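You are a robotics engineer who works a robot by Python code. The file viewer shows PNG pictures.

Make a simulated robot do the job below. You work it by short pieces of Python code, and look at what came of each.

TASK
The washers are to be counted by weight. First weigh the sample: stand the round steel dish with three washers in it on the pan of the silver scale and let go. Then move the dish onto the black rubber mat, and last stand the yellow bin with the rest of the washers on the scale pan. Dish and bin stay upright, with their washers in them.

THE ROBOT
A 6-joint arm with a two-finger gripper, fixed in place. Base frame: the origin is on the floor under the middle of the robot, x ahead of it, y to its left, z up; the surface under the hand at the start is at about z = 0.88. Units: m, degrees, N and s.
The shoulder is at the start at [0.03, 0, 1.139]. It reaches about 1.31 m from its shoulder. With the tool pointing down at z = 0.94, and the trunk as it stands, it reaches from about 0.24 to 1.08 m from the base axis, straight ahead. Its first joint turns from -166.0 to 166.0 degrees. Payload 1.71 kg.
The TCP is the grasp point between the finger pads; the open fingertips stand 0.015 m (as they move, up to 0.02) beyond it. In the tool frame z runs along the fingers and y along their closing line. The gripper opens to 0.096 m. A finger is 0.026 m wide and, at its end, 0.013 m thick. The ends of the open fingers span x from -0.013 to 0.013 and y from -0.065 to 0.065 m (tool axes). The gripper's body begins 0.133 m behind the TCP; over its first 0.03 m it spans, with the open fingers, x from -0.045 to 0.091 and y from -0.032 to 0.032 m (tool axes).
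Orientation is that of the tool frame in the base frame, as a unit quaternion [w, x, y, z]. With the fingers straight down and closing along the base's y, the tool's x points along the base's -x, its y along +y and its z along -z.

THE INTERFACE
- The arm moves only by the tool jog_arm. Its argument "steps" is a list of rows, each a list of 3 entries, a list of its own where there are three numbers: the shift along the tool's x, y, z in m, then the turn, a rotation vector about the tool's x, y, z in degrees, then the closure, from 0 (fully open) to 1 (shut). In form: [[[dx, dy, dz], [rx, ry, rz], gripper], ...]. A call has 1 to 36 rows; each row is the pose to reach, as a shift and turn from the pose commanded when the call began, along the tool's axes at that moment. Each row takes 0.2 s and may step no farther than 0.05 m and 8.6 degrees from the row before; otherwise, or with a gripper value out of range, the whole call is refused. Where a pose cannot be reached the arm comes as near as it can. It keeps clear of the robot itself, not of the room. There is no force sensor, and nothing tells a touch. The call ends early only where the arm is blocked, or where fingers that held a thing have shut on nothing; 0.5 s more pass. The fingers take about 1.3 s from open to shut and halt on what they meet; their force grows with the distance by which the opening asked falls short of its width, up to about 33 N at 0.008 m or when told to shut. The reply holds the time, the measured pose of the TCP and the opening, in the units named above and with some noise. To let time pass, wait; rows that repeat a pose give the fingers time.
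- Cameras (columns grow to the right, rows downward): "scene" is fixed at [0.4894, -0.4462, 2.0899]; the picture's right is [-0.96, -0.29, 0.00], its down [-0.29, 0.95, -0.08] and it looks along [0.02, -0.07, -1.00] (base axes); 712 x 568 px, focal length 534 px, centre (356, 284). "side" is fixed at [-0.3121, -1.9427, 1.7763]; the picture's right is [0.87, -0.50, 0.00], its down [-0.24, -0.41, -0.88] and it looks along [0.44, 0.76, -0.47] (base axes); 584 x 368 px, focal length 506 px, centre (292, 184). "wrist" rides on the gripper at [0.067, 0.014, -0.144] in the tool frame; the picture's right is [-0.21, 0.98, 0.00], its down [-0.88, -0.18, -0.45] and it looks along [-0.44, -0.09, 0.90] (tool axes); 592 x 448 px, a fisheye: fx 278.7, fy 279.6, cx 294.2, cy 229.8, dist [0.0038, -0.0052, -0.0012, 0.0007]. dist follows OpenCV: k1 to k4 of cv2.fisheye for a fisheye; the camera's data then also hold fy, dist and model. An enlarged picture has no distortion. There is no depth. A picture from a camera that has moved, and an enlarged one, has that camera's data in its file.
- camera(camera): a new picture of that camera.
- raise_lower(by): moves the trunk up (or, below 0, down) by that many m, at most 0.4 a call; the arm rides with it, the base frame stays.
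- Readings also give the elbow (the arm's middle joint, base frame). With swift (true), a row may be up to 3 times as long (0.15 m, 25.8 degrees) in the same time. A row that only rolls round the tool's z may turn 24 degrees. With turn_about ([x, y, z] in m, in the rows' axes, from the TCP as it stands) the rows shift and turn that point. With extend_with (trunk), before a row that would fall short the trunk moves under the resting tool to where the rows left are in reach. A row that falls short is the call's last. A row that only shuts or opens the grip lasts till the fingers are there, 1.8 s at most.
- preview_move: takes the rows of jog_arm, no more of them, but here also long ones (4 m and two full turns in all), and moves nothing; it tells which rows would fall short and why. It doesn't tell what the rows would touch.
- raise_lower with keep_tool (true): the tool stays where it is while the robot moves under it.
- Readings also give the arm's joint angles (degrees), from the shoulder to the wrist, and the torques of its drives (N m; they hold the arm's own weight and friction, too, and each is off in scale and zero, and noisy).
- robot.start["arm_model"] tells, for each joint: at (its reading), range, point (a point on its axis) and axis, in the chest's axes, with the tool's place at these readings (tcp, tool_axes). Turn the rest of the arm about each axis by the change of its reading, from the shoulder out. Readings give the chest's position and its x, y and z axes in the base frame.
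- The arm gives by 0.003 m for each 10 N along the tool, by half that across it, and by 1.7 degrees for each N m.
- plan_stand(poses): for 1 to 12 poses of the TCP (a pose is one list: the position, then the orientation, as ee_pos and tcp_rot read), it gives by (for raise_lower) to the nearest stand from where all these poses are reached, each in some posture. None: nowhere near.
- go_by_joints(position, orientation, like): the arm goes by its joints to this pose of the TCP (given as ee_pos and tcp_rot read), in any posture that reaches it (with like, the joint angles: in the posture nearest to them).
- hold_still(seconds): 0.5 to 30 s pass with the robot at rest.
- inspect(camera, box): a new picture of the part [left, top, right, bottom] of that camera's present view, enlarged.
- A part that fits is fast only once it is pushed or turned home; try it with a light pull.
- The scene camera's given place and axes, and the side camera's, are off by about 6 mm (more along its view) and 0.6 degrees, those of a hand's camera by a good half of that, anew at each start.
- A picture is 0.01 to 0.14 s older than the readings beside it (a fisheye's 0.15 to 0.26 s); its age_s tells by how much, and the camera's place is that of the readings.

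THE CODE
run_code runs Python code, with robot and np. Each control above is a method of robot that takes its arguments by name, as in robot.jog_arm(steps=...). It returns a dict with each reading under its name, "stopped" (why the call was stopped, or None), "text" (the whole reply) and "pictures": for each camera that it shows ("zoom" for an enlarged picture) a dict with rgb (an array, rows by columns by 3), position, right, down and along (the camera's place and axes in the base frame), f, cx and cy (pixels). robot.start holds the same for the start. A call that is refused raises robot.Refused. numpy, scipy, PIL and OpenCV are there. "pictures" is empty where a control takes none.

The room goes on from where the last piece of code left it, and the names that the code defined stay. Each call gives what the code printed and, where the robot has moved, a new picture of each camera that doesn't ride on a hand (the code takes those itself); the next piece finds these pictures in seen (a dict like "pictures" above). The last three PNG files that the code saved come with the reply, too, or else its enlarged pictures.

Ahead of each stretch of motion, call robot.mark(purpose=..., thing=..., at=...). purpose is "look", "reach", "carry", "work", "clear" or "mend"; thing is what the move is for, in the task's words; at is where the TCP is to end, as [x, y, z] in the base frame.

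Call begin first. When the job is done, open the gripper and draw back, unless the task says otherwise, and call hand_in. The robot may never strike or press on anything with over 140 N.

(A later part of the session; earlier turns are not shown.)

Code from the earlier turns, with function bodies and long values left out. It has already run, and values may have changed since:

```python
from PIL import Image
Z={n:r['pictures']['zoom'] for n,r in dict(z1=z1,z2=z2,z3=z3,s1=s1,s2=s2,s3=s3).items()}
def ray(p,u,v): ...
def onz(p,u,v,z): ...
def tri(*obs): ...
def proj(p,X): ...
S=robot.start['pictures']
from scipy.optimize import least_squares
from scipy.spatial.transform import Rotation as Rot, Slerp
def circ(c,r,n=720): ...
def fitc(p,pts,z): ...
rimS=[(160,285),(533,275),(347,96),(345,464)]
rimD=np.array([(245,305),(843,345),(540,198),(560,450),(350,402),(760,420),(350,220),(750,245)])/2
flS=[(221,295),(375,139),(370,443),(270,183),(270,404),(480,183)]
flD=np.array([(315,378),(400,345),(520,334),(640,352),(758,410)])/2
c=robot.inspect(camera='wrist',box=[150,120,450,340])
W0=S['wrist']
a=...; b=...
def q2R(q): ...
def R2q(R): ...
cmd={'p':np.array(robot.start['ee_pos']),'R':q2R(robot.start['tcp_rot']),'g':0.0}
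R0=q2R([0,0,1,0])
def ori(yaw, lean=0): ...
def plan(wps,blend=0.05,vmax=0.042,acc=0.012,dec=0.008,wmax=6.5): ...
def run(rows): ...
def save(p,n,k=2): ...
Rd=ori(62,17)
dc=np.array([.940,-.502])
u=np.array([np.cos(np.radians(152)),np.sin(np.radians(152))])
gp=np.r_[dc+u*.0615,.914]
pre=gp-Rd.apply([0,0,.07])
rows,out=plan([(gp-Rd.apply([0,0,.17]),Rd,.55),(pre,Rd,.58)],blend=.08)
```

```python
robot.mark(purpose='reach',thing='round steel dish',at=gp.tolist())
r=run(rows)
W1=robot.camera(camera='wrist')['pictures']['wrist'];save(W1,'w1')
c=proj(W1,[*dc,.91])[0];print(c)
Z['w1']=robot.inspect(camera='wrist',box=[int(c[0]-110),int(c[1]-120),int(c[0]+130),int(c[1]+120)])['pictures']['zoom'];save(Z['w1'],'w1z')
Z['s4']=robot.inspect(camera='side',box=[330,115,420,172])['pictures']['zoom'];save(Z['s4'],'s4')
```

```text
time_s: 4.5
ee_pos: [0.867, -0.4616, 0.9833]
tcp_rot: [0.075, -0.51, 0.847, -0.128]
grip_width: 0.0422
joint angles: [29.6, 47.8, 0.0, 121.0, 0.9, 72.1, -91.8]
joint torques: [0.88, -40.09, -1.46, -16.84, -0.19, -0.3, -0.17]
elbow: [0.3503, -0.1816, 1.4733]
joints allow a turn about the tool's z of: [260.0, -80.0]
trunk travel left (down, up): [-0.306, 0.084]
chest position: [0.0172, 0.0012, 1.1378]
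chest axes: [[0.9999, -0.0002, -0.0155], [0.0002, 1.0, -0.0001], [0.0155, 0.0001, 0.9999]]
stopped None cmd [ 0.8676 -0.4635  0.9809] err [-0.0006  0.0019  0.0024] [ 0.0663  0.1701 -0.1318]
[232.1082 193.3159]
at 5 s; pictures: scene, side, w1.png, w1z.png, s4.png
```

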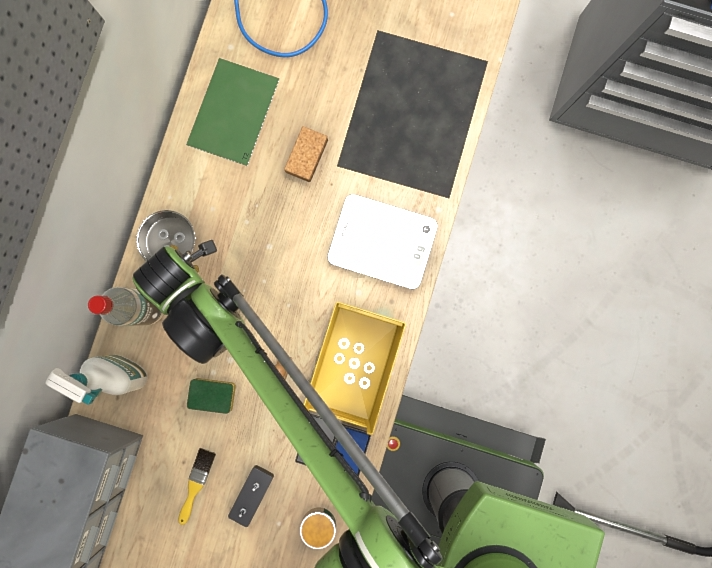

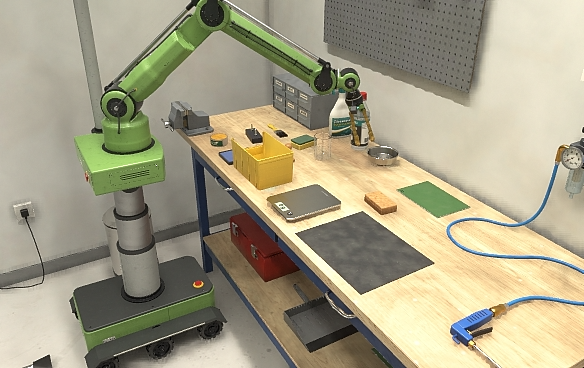

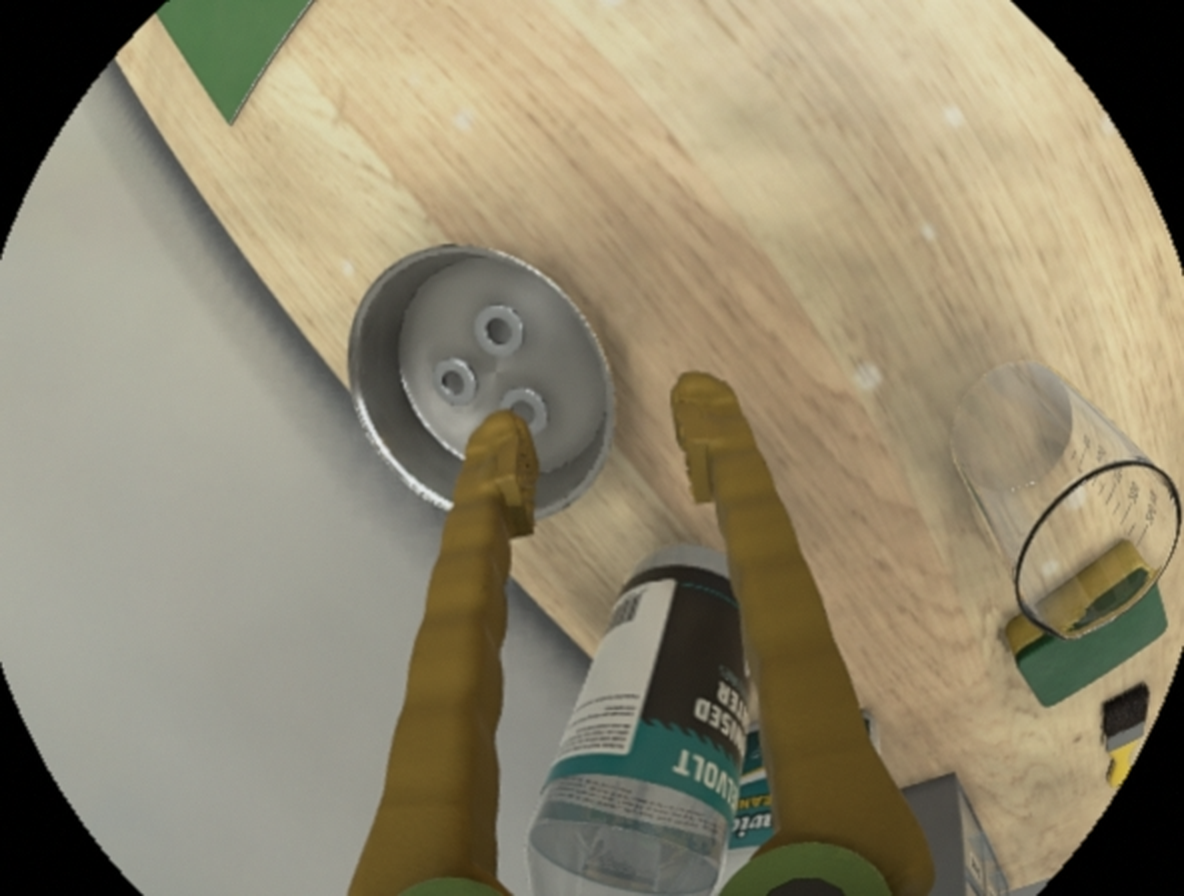

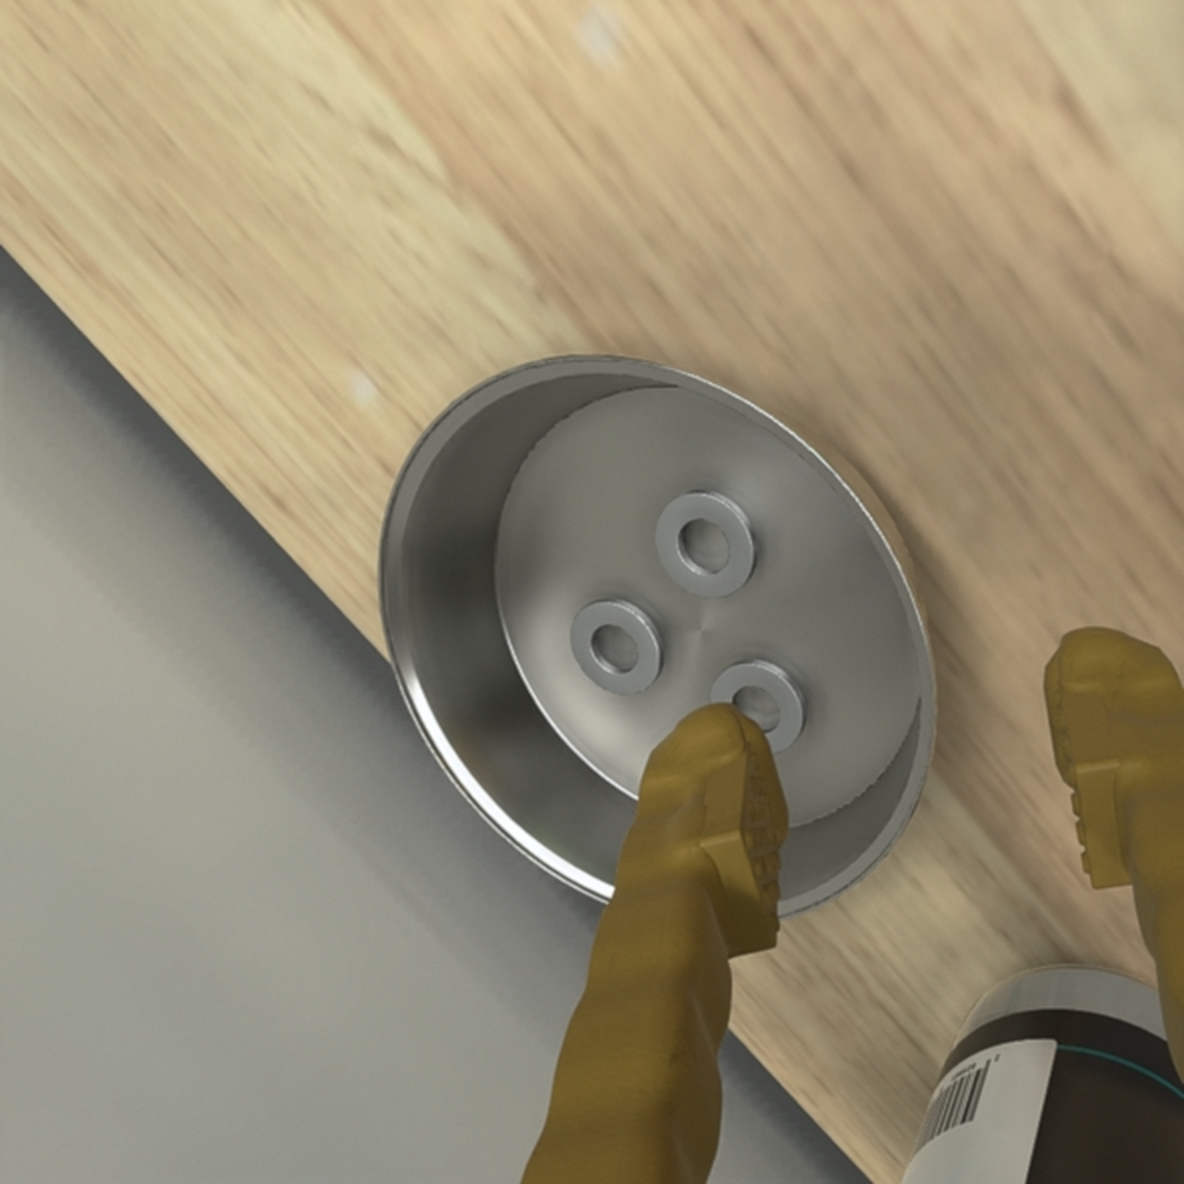

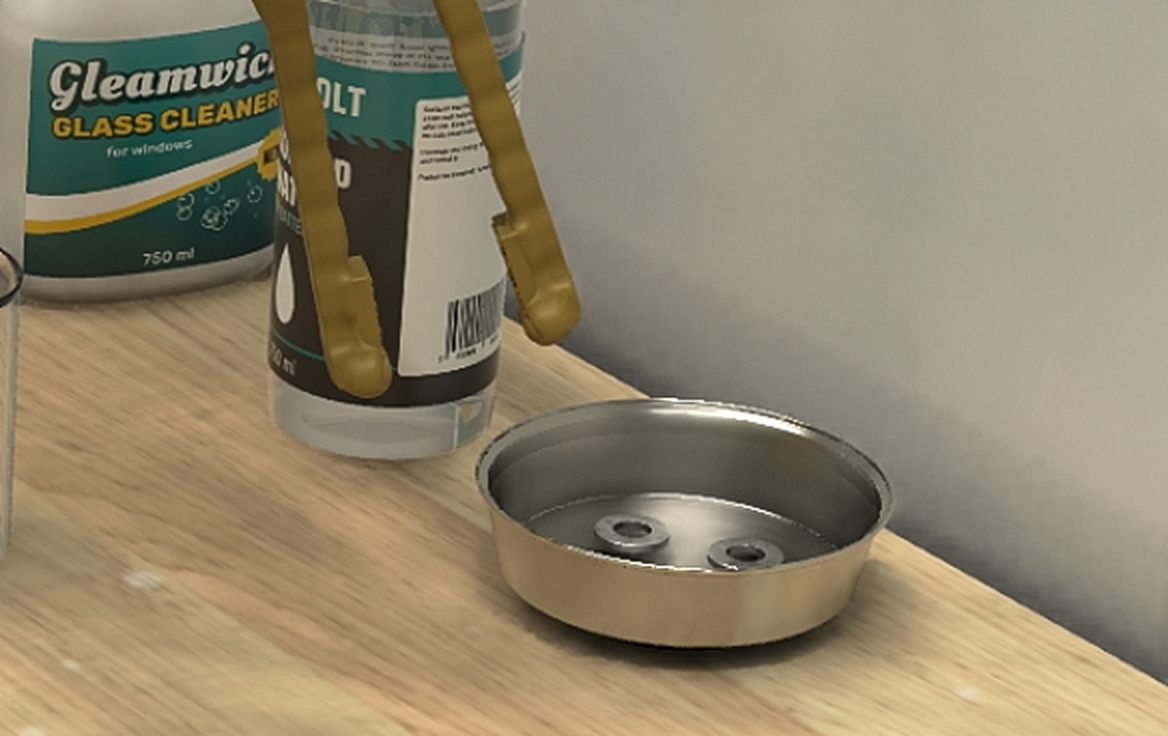

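```python
rimW=np.array([(378,585),(588,353),(936,705),(785,917),(606,903),(470,808),(800,437),(420,437),(880,531)])/2
flW=np.array([(496,570),(660,386),(636,798),(800,827),(919,700),(545,432)])/2
for z in [.91,.915,.92,.925]: print(z,fitc(Z['w1'],rimW,z))
for z in [.88,.885,.89,.895]: print(z,fitc(Z['w1'],flW,z))
for a,b in [((705,544),(5,972)),((615,647),(42,1013)),((757,708),(73,984))]:
    print(tri((Z['w1'],a[0]/2,a[1]/2),(Z['gw'],b[0]/2,b[1]/2)))
rr=robot.camera(camera='wrist');print(rr['text'])
p=np.array(r['ee_pos']);R=q2R(r['tcp_rot'])
tips=[p+R.apply([0,s*.029,.012]) for s in(1,-1)]
print(proj(Z['s4'],tips)*2, proj(Z['s4'],[p+R.apply([0,s*.029,.019]) for s in(1,-1)])*2,proj(Z['s4'],p)*2,proj(Z['s4'],gp)*2)
print(proj(Z['w1'],tips)*2,proj(Z['w1'],[p+R.apply([0,s*.021,.0]) for s in(1,-1)])*2,proj(Z['w1'],gp)*2)
print(Z['s4']['f']*2/np.linalg.norm(p-Z['s4']['position']))
```

```text
0.91 (array([ 0.9433, -0.4976,  0.071 ]), np.float64(0.0010234460028270692))
0.915 (array([ 0.9394, -0.4975,  0.0692]), np.float64(0.0009987250841631545))
0.92 (array([ 0.9356, -0.4975,  0.0675]), np.float64(0.0009740041657377296))
0.925 (array([ 0.9318, -0.4975,  0.0658]), np.float64(0.0009492832469287504))
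0.88 (array([ 0.9416, -0.4973,  0.0596]), np.float64(0.00042083146844709707))
0.885 (array([ 0.9383, -0.4973,  0.0583]), np.float64(0.00041195316716809843))
0.89 (array([ 0.935 , -0.4972,  0.0571]), np.float64(0.00040307486584127))
0.895 (array([ 0.9316, -0.4972,  0.0558]), np.float64(0.00039419656453693053))
(array([ 0.9181, -0.5104,  0.8978]), [0.003937223854300759, 0.003937223854300734])
(array([ 0.9595, -0.5068,  0.8948]), [0.0040349268721557325, 0.004034926872155707])
(array([ 0.9366, -0.4735,  0.8975]), [0.004068503893731971, 0.004068503893732027])
taken
[[342.7953 355.0425]
 [523.8076 302.0245]] [[348.0723 374.7212]
 [528.8153 321.8477]] [[424.3076 294.5706]] [[479.734  498.7721]]
[[1064.0608  727.7914]
 [ 707.1351  796.2702]] [[1022.1898  769.7743]
 [ 746.5356  821.8372]] [[879.031  636.9448]]
3180.3065823388242
at 5 s; pictures: none, as the robot has not moved
```

```python
def corr(p,x):
    q=dict(p);M=np.stack([p['right'],p['down'],p['along']],1)
    M2=M@Rot.from_rotvec(x[3:]).as_matrix()
    q['position']=np.array(p['position'])+M@x[:3];q['right'],q['down'],q['along']=M2.T;return q
print(W1['along'],Z['w1']['along'],W1['position'],Z['w1']['position'],Z['w1']['position']-cmd['R'].apply([.067,.014,-.144]),W0['position']-R0.apply([.067,.014,-.144]))
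Z['W0']=W0;Z['W1']=W1;Z['sc']=S['scene'];Z['sd']=S['side']
def kind(p):
    if np.allclose(p['position'],S['scene']['position']):return 0
    if np.allclose(p['position'],S['side']['position']):return 1
    return 2
h=lambda n,u,v:(n,(u-.5)/2,(v-.5)/2)
PT=[[('z3',563,233),h('s3',409,506),h('W0',20,290)],
[('z3',524,278),h('s3',402,463)],[('z3',571,291),h('s3',330,483)],[('z3',536,409),h('s3',232,391)],
[('z2',294,61),h('s2',882,282),h('W0',90,379)],[('z2',531,131),h('s2',506,376),h('W0',42,212)],[('z2',415,513),h('s2',230,140),h('W0',253,60)],[('z2',176,439),h('s2',580,67),h('gw',30,257)],
[('z1',430,268),h('w1',705,544),h('gw',5,972)],[('z1',328,247),h('w1',615,647),h('gw',42,1013),h('s1',630,420)],[('z1',351,349),h('w1',757,708),h('gw',73,984),h('s1',469,387)],
[h('gw',662,254),h('gt',1038,381),h('s2',484,38)],[h('gw',823,247),h('gt',909,632)],[h('gw',727,583),h('gt',363,118)],
[('z1',638,88),h('w1',600,36),h('s1',943,620)][:2],[('z1',371,16),h('w1',362,385),h('s1',943,620)]]
p0=np.array(robot.start['ee_pos']);p1=Z['w1']['position']-cmd['R'].apply([.067,.014,-.144]);R1=cmd['R']
def res(x,show=False):
    C=x[:18].reshape(3,6);out=[]
    for i,k in enumerate([1,1,.6]): out+=list(C[i]/(k*np.array([.004,.004,.010,.007,.007,.007])))
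    cam={n:corr(Z[n],C[kind(Z[n])]) for n in Z}
    def ob(X,n,u,v,s):
        o,d=ray(cam[n],u,v);e=np.cross(d,X-o)
        if show:print(n,np.round(np.linalg.norm(e)*1000,1),end='; ')
        return list(e/s)
    for j,o in enumerate(PT):
        X=x[24+3*j:27+3*j]
        for n,u,v in o: out+=ob(X,n,u,v,.0015 if n in('W0','gw') else .0007)
        if show:print(X)
    out+=ob(p1+R1.apply([0,.031,.011]),*h('s4',360,368),.002)+ob(p1+R1.apply([0,-.031,.011]),*h('s4',550,315),.002)
    out+=ob(p0+np.array([0,-.065,-.011]),*h('gt',888,181),.002)
    cx,cy,zr,rr_,zf,rf=x[18:24]
    for n,pts,z,rad in [('z1',rimS,zr,rr_),('s1',rimD[[0,1,2,3,4,6]],zr,rr_),('w1',rimW,zr,rr_),('z1',flS,zf,rf),('s1',flD,zf,rf),('w1',flW,zf,rf)]:
        out+=[(np.hypot(*(onz(cam[n],u,v,z)[:2]-[cx,cy]))-rad)/(.0012 if n=='s1' else .0006) for u,v in pts]
    return np.array(out)
x0=np.r_[np.zeros(18),.94,-.5,.92,.065,.891,.0545,np.concatenate([tri(*[(Z[n],u,v) for n,u,v in o])[0] for o in PT])]
sol=least_squares(res,x0,loss='soft_l1',x_scale=.005);res(sol.x,True);CC=sol.x[:18].reshape(3,6);print(CC,sol.x[18:24])
fix=lambda p:corr(p,CC[kind(p)])
```

```text
[ 0.5152  0.2198 -0.8284] [ 0.5152  0.2198 -0.8284] [ 0.7844 -0.4965  1.117 ] [ 0.7844 -0.4965  1.117 ] [ 0.8648 -0.4634  0.9834] [ 0.6011 -0.0876  1.1676]
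z3 0.0; s3 0.0; W0 0.2; [ 0.3944 -0.6958  0.9028]
z3 0.4; s3 0.4; [ 0.406  -0.6704  0.9001]
z3 0.1; s3 0.1; [ 0.3827 -0.6708  0.9005]
z3 0.1; s3 0.1; [ 0.3824 -0.612   0.9008]
z2 0.1; s2 0.2; W0 1.0; [ 0.5321 -0.476   1.0064]
z2 0.4; s2 0.4; W0 1.1; [ 0.3867 -0.4778  1.0048]
z2 0.1; s2 0.1; W0 0.8; [ 0.3873 -0.2474  1.0047]
z2 0.1; s2 0.3; gw 2.9; [ 0.532  -0.2467  1.0049]
z1 0.4; w1 0.2; gw 0.8; [ 0.9171 -0.514   0.8994]
z1 0.2; w1 0.1; gw 1.5; s1 0.2; [ 0.9542 -0.5101  0.8999]
z1 0.2; w1 0.3; gw 0.2; s1 0.1; [ 0.9346 -0.4782  0.8994]
gw 0.4; gt 0.2; s2 0.1; [ 0.5839 -0.0532  0.9386]
gw 0.6; gt 0.1; [0.5944 0.0058 0.9375]
gw 0.4; gt 0.1; [ 0.7553 -0.0429  0.878 ]
z1 0.3; w1 0.3; [ 0.8726 -0.5995  0.8826]
z1 0.5; w1 0.6; s1 0.7; [ 0.9724 -0.596   0.8842]
s4 1.3; s4 0.6; gt 0.1; [[ 0.0001  0.0023  0.0024 -0.0034  0.0053 -0.0089]
 [-0.0026 -0.001   0.0138  0.0013 -0.0008 -0.0065]
 [-0.0029 -0.0013  0.0066 -0.0002 -0.0099  0.0003]] [ 0.9351 -0.5003  0.9245  0.0647  0.8961  0.0543]
at 5 s; pictures: none, as the robot has not moved
```

```python
dc=sol.x[18:20].copy();off=np.array([.0022,-.0004,-.0022])
gp=np.r_[dc+u*.0608,.917]+off if np.ndim(u) else None
print(u,gp)
if gp is None:
    ud=np.array([np.cos(np.radians(152)),np.sin(np.radians(152))]);gp=np.r_[dc+ud*.0608,.917]+off
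print(gp)
assert np.linalg.norm(gp-[.883,-.472,.915])<.004
robot.mark(purpose='reach',thing='round steel dish',at=gp.tolist())
rows,out=plan([(gp,Rd,.68)],dec=.006)
rows.append([rows[-1][0],rows[-1][1],1.0])
r=run(rows)
W2=robot.camera(camera='wrist')['pictures']['wrist'];save(W2,'w2')
Z['s5']=robot.inspect(camera='side',box=[330,115,420,172])['pictures']['zoom'];save(Z['s5'],'s5')
```

```text
[-0.8829  0.4695] [ 0.8836 -0.4721  0.9148]
[ 0.8836 -0.4721  0.9148]
time_s: 7.0
ee_pos: [0.8846, -0.4698, 0.9176]
tcp_rot: [0.076, -0.511, 0.847, -0.128]
grip_width: 0.003
joint angles: [29.5, 54.1, 0.0, 124.3, 0.9, 72.1, -91.8]
joint torques: [1.76, -41.78, -1.8, -15.82, -0.46, 0.56, -0.17]
elbow: [0.3804, -0.1989, 1.4329]
joints allow a turn about the tool's z of: [260.0, -80.0]
trunk travel left (down, up): [-0.306, 0.084]
chest position: [0.0176, 0.0011, 1.1378]
chest axes: [[0.9999, -0.0001, -0.0159], [0.0001, 1.0, 0.0], [0.0159, 0.0, 0.9999]]
stopped None cmd [ 0.8836 -0.4721  0.9148] err [0.001  0.0023 0.0028] [ 0.1159  0.0583 -0.2143]
at 7 s; pictures: scene, side, w2.png, s5.png
```

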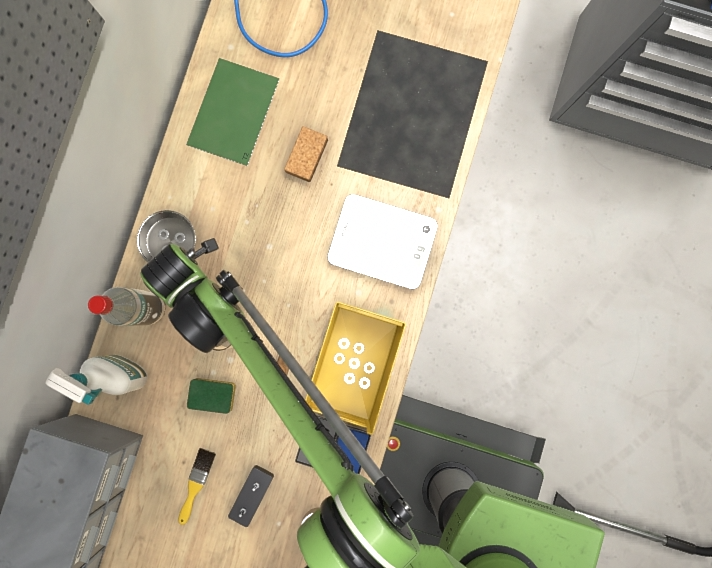

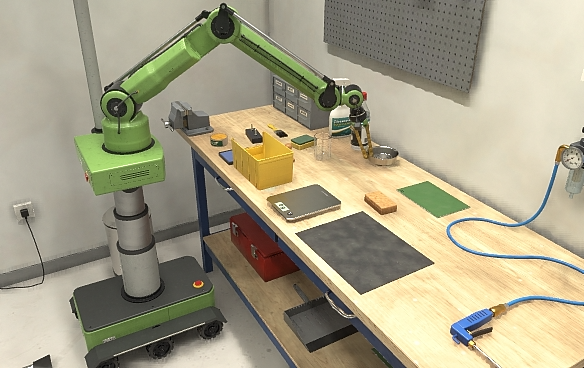

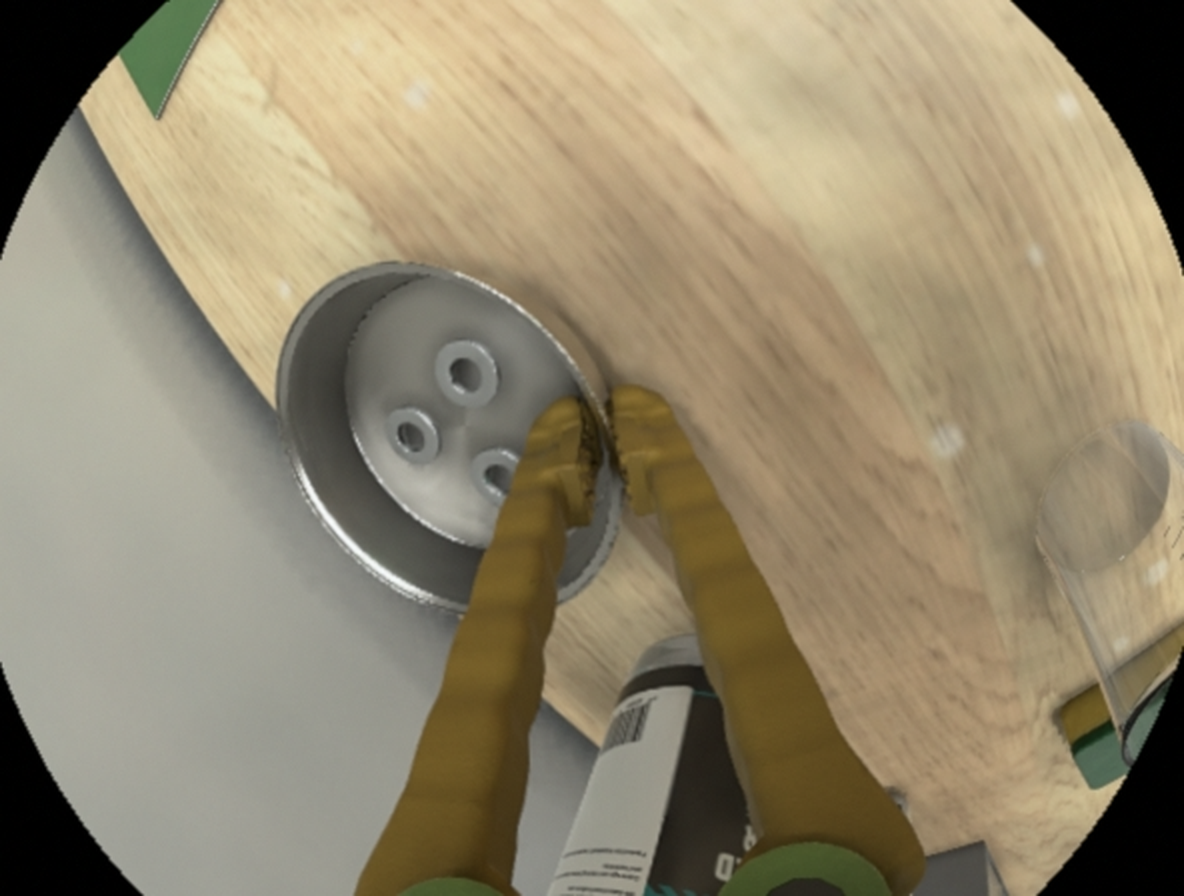

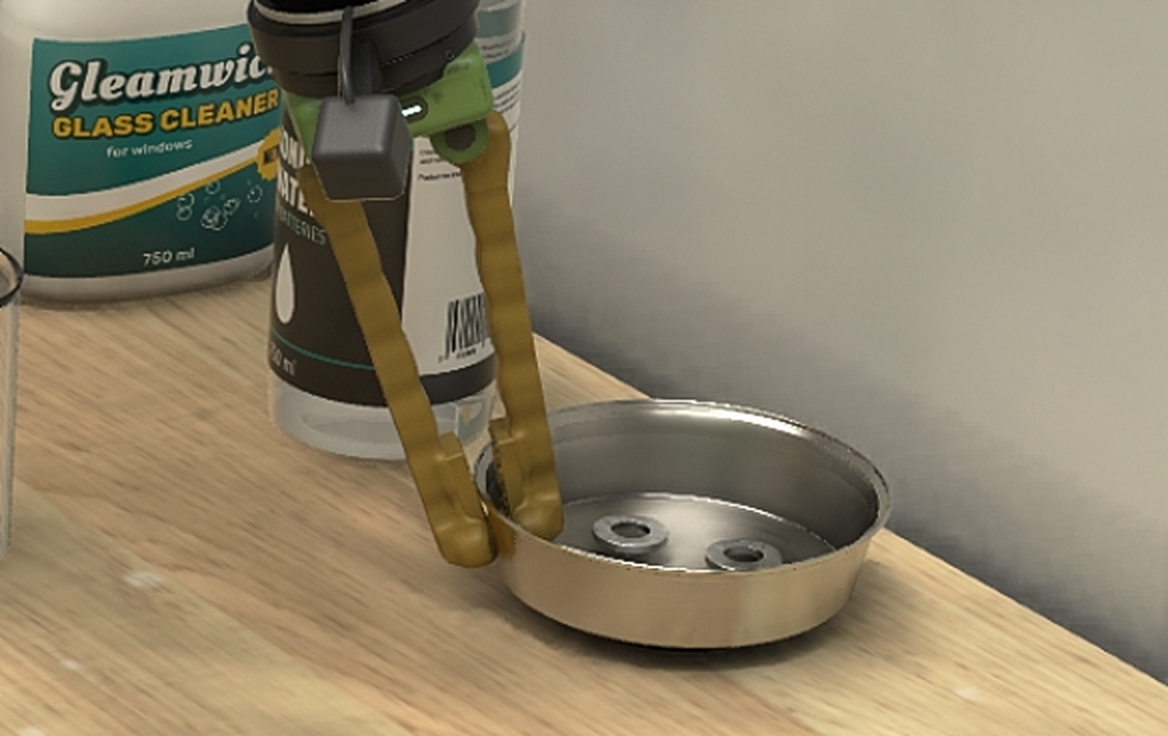

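```python
z3=fix(Z['z3'])
edge=np.array([onz(z3,a,b,.9005) for a,b in [(140,220),(576,355),(400,120),(310,462)]]);print(edge)
mat=np.array([onz(fix(S['scene']),a,b,.887) for a,b in [(378,31),(487,61),(449,197),(338,166)]]);print(mat,mat.mean(0))
ud=u.copy();sc=np.array([.495,(edge[2,1]+edge[3,1])/2]);ps=np.r_[sc+ud*.0608,.9148+.017];print(ps)
robot.mark(purpose='carry',thing='round steel dish',at=ps.tolist())
rows,out=plan([(gp+[0,0,.03],Rd,1),(gp+[-.025,-.008,.06],Rd,1)],acc=.006,dec=.008)
r=run(rows)
W3=robot.camera(camera='wrist')['pictures']['wrist'];save(W3,'w3')
Z['s6']=robot.inspect(camera='side',box=[330,115,420,172])['pictures']['zoom'];save(Z['s6'],'s6')
```

```text
[[ 0.5878 -0.6425  0.9005]
 [ 0.3716 -0.6422  0.9005]
 [ 0.484  -0.7253  0.9005]
 [ 0.4768 -0.5563  0.9005]]
[[ 0.6352 -1.1141  0.887 ]
 [ 0.3715 -1.1208  0.887 ]
 [ 0.3648 -0.7859  0.887 ]
 [ 0.6283 -0.7792  0.887 ]] [ 0.4999 -0.95    0.887 ]
[ 0.4413 -0.6122  0.9318]
time_s: 9.1
ee_pos: [0.8582, -0.4783, 0.9757]
tcp_rot: [0.077, -0.51, 0.847, -0.127]
grip_width: 0.0
joint angles: [30.8, 48.4, 0.0, 121.5, 1.3, 72.2, -93.0]
joint torques: [0.13, -40.2, -1.42, -16.72, -0.24, -0.14, -0.19]
elbow: [0.3489, -0.1894, 1.4707]
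joints allow a turn about the tool's z of: [260.0, -80.0]
trunk travel left (down, up): [-0.306, 0.084]
chest position: [0.0175, 0.001, 1.1378]
chest axes: [[0.9999, -0.0001, -0.0158], [0.0001, 1.0, 0.0], [0.0158, 0.0, 0.9999]]
stopped in row 7: the held thing left the tool; the commanded pose is now the measured one
stopped stopped in row 7: the held thing left the tool; the commanded pose is now the measured one cmd [ 0.8586 -0.4801  0.9748] err [-0.0004  0.0018  0.0009] [ 0.0859 -0.0827 -0.094 ]
at 9 s; pictures: scene, side, w3.png, s6.png
```

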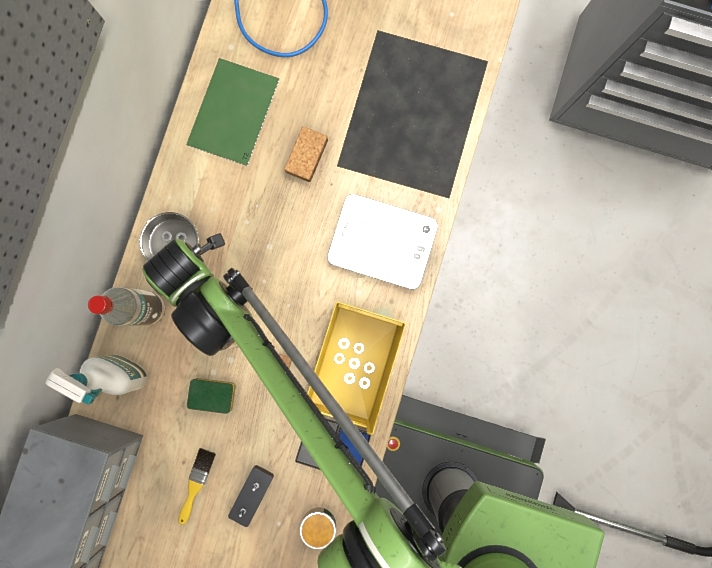

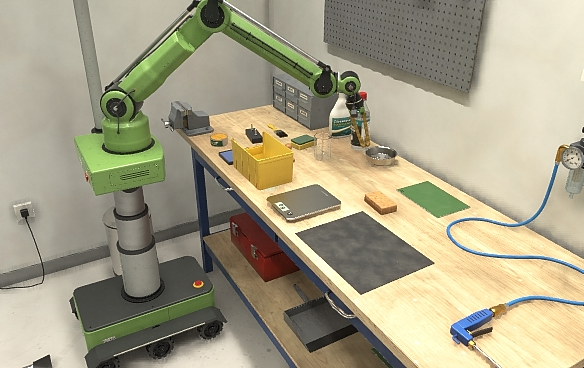

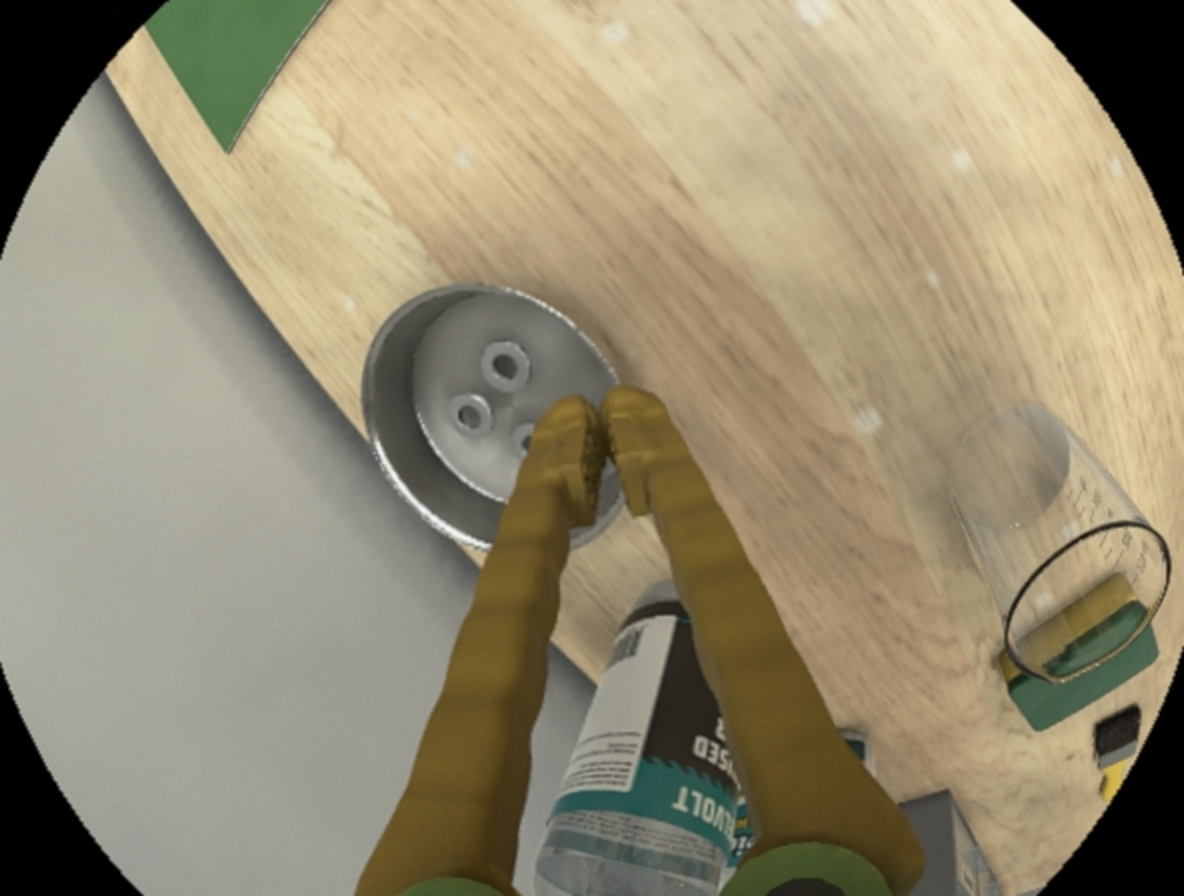

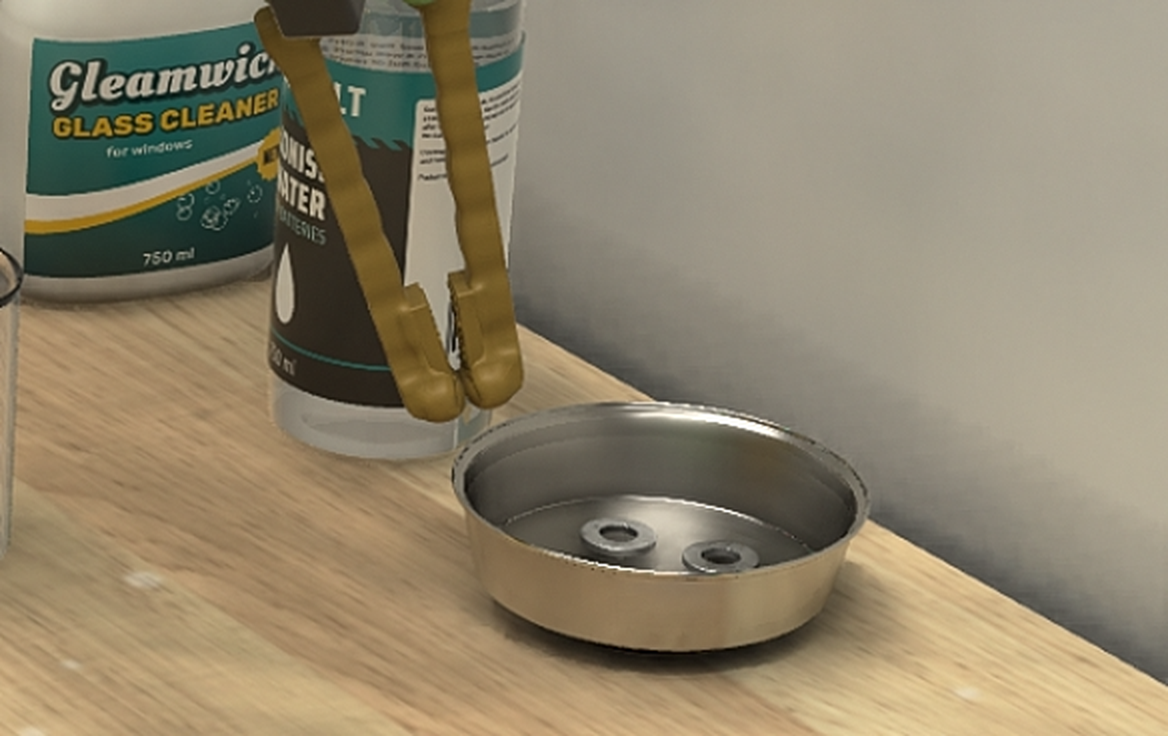

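```python
cmd['p']=(np.array(r['ee_pos'])+cmd['p']-off)/2;cmd['R']=q2R(r['tcp_rot']);print(cmd['p'],len(rows))
c=proj(S['side'],cmd['p'])[0];print(c)
Z['s7']=robot.inspect(camera='side',box=[345,128,403,168])['pictures']['zoom'];save(Z['s7'],'s7',2)
Z['w3']=robot.inspect(camera='wrist',box=[170,120,350,300])['pictures']['zoom'];save(Z['w3'],'w3z')
Z['w3b']=robot.inspect(camera='wrist',box=[255,180,355,280])['pictures']['zoom'];save(Z['w3b'],'w3b')
PP=np.array([robot.camera(camera='wrist')['pictures']['wrist']['position'] for i in range(3)]);print(PP,Z['w3']['position'])
```

```text
[ 0.8573 -0.479   0.9764] 7
[363.2102 141.3909]
[[ 0.7772 -0.5128  1.1102]
 [ 0.7772 -0.5128  1.1102]
 [ 0.7772 -0.5128  1.1102]] [ 0.7772 -0.5128  1.1102]
at 9 s; pictures: s7.png, w3z.png, w3b.png
```

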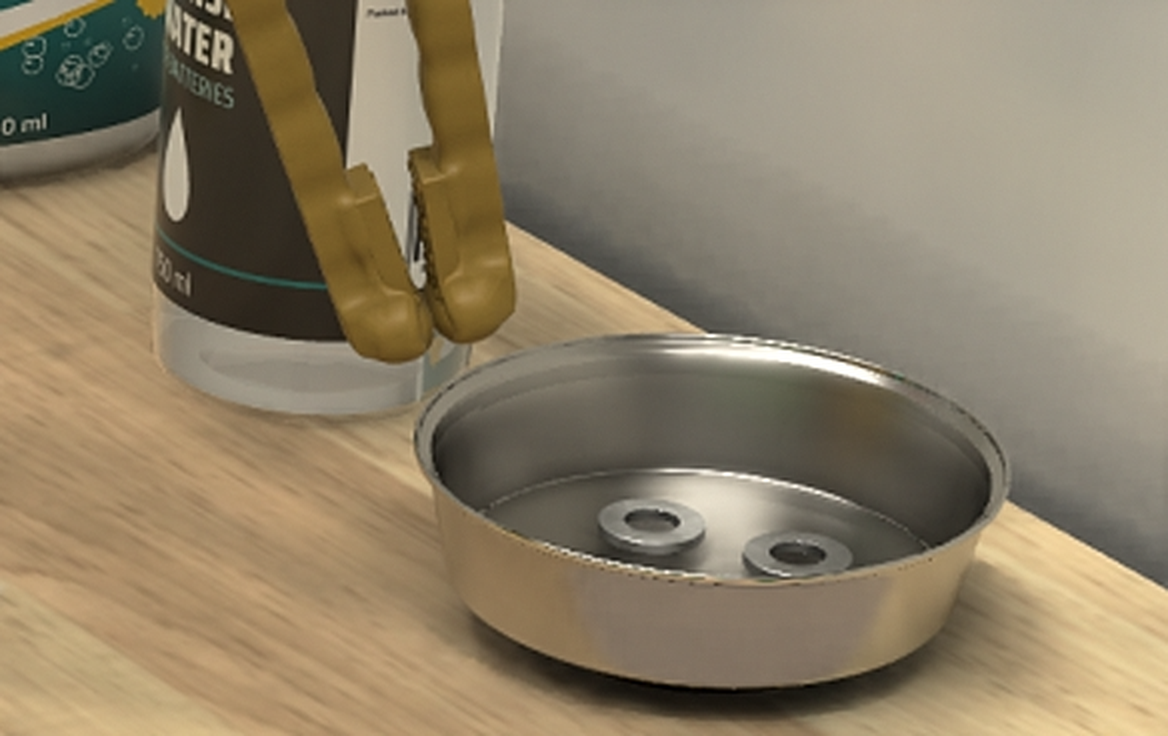

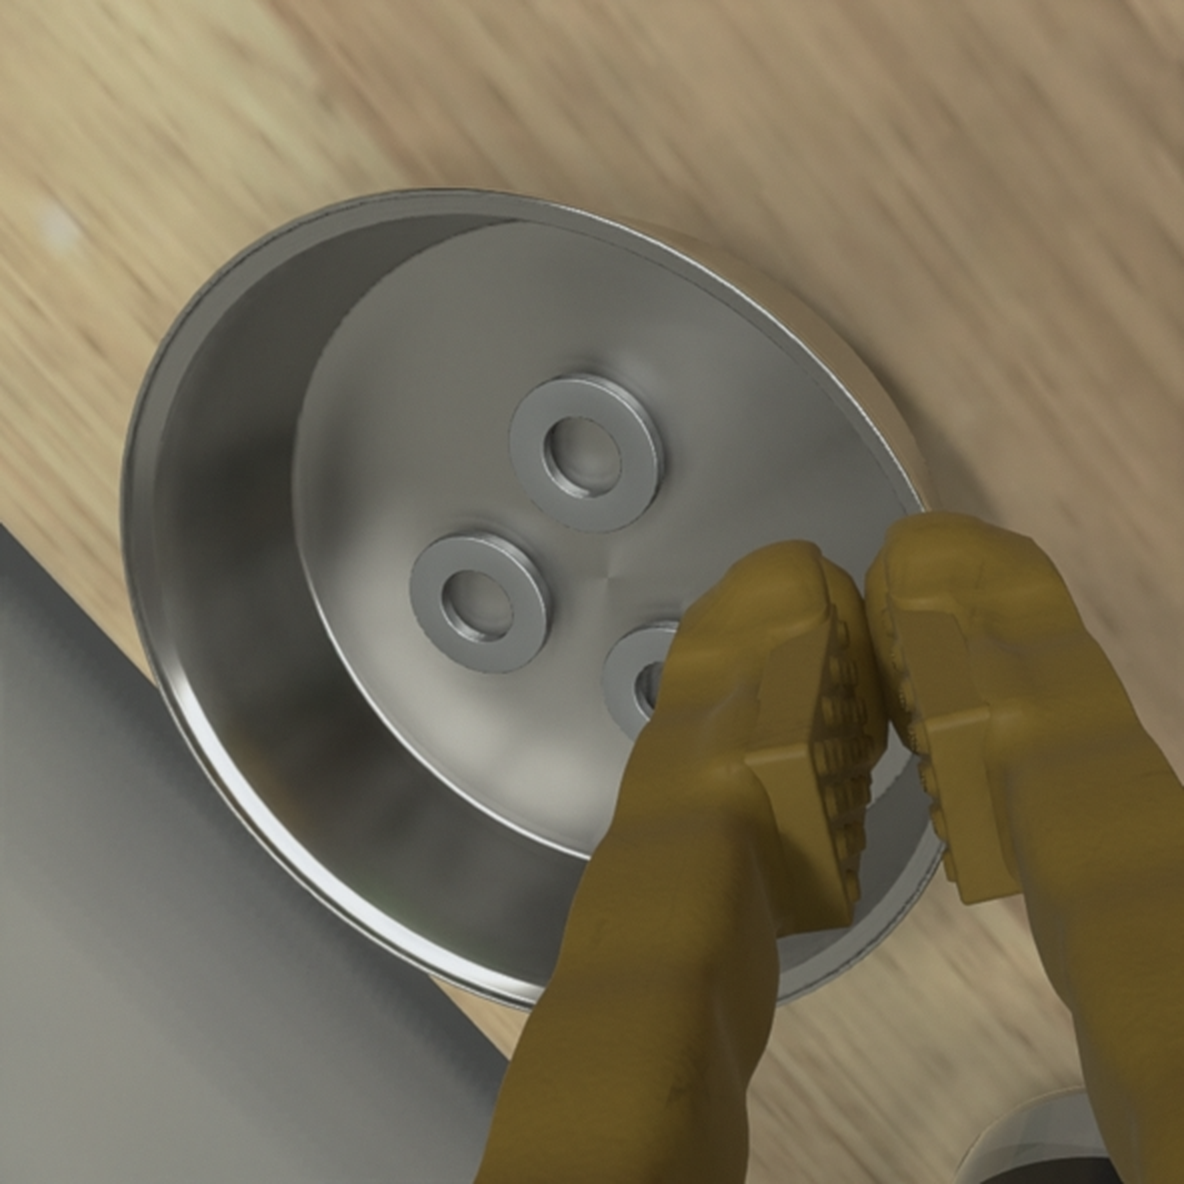

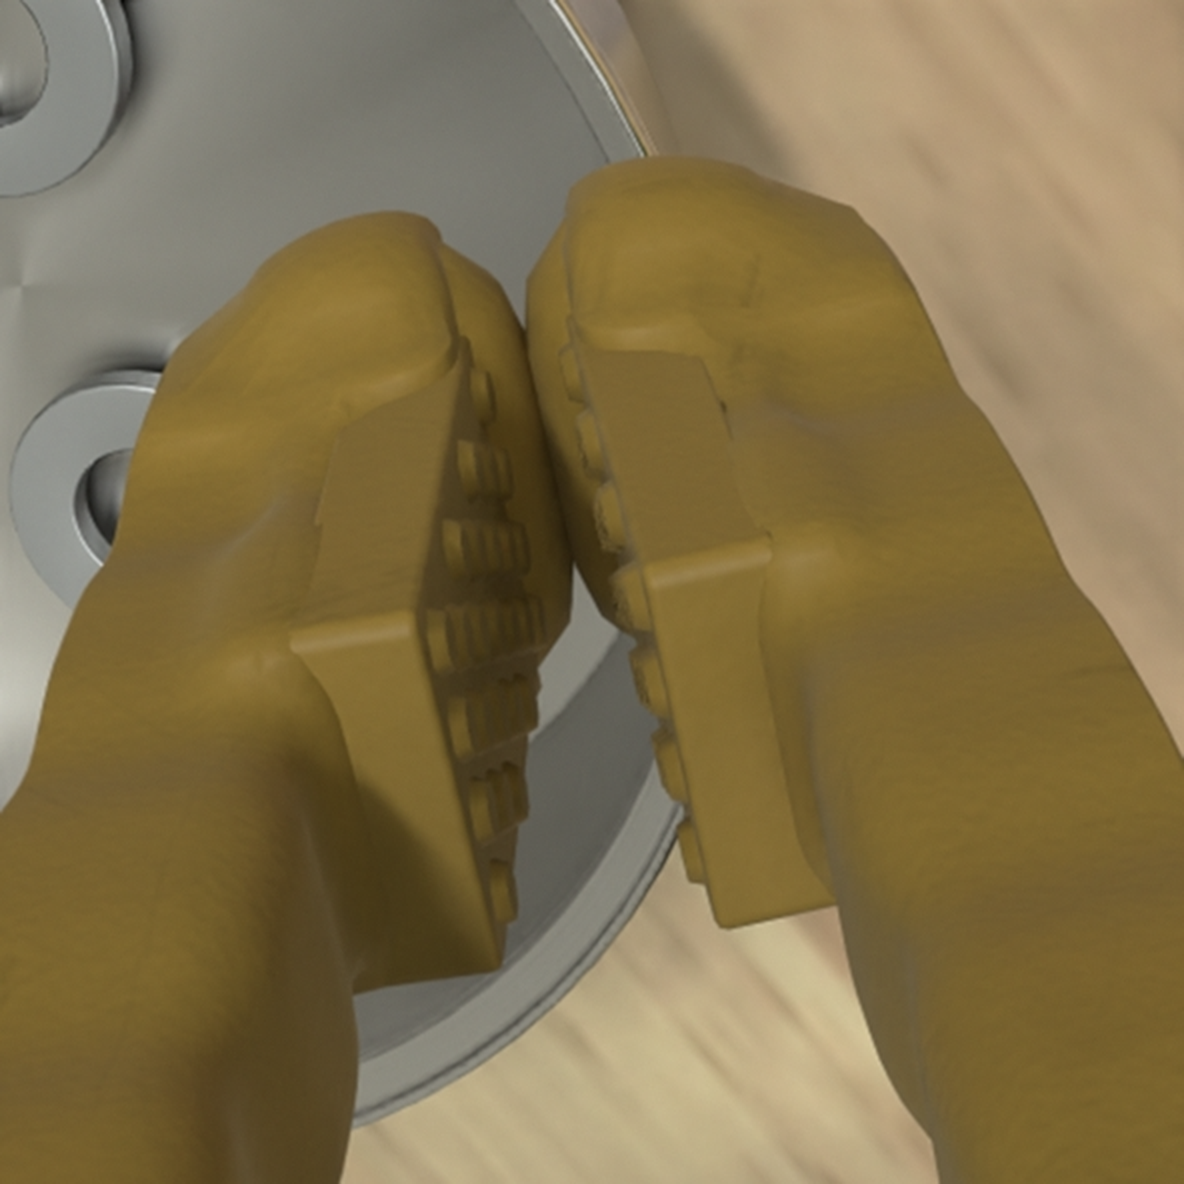

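```python
w3=fix(Z['w3'])
rim3=np.array([(120,520),(440,186),(926,510),(945,857),(778,1008),(531,1012),(250,830),(240,250),(740,290)])/2
fl3=np.array([(292,470),(520,220),(588,858),(380,720),(350,308),(872,806)])/2
print(fitc(w3,rim3,.9245),fitc(w3,fl3,.8961),fitc(w3,rim3,.9235),fitc(w3,fl3,.8951))
print(fitc(fix(Z['s7']),np.array([(413,438),(1011,480),(710,333),(730,585),(520,537),(520,353)])/2,.9245),fitc(fix(Z['s1']),rimD[[0,1,2,3,4,6]],.9245))
print(Z['w3']['position']-cmd['R'].apply([.067,.014,-.144]))
```

```text
(array([ 0.9271, -0.4992,  0.064 ]), np.float64(0.0002577073462533691)) (array([ 0.9272, -0.4995,  0.054 ]), np.float64(0.00047346258550799714)) (array([ 0.9279, -0.4992,  0.0643]), np.float64(0.0002591358305450292)) (array([ 0.9279, -0.4994,  0.0543]), np.float64(0.0004757300599425515))
(array([ 0.9268, -0.4994,  0.0653]), np.float64(0.0014825942240035417)) (array([ 0.9353, -0.5007,  0.0654]), np.float64(0.0017112722388953894))
[ 0.8578 -0.4795  0.9767]
at 9 s; pictures: none, as the robot has not moved
```

```python
cmd['p']=np.array([.8578,-.4791,.9763])
dc=np.array([.9275,-.4993]);Rd=ori(62,26)
gp=np.r_[dc+ud*.0608,.913]
wall=np.r_[ud*np.sin(np.radians(18)),np.cos(np.radians(18))]
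rows,out=plan([(gp+wall*.035,Rd,.66),(gp,Rd,.8)],blend=.015,vmax=.009,acc=.005,dec=.004,wmax=3)
for rw,o in zip(rows,out): rw[2]=.66 if o[2]>gp[2]+.02 else .8
print(out[:,:3],[rw[2] for rw in rows])
robot.mark(purpose='mend',thing='round steel dish',at=gp.tolist())
rows.append([rows[-1][0],rows[-1][1],1.0])
r=run(rows)
Z['w4']=robot.inspect(camera='wrist',box=[130,110,350,330])['pictures']['zoom'];save(Z['w4'],'w4')
Z['s8']=robot.inspect(camera='side',box=[345,132,403,172])['pictures']['zoom'];save(Z['s8'],'s8')
```

```text
[[ 0.8583 -0.478   0.9738]
 [ 0.8598 -0.475   0.9672]
 [ 0.8614 -0.4717  0.9597]
 [ 0.8631 -0.4689  0.952 ]
 [ 0.8651 -0.4675  0.944 ]
 [ 0.8672 -0.4674  0.936 ]
 [ 0.8695 -0.4685  0.928 ]
 [ 0.8718 -0.4697  0.9201]
 [ 0.8733 -0.4705  0.9148]
 [ 0.8738 -0.4708  0.913 ]] [0.66, 0.66, 0.66, 0.66, 0.66, 0.66, 0.8, 0.8, 0.8, 0.8]
time_s: 12.1
ee_pos: [0.8737, -0.4681, 0.9109]
tcp_rot: [0.115, -0.502, 0.836, -0.19]
grip_width: 0.0031
joint angles: [29.8, 51.4, 0.0, 130.6, 1.5, 63.6, -92.1]
joint torques: [0.36, -40.07, -1.46, -16.92, -0.14, -0.94, -0.1]
elbow: [0.3703, -0.1955, 1.4519]
joints allow a turn about the tool's z of: [260.0, -80.0]
trunk travel left (down, up): [-0.306, 0.084]
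chest position: [0.0176, 0.001, 1.1377]
chest axes: [[0.9999, 0.0, -0.0159], [0.0, 1.0, 0.0001], [0.0159, -0.0001, 0.9999]]
stopped None cmd [ 0.8738 -0.4708  0.913 ] err [-0.0001  0.0027 -0.0021] [-0.3392 -0.073   0.0491]
at 12 s; pictures: scene, side, w4.png, s8.png
```

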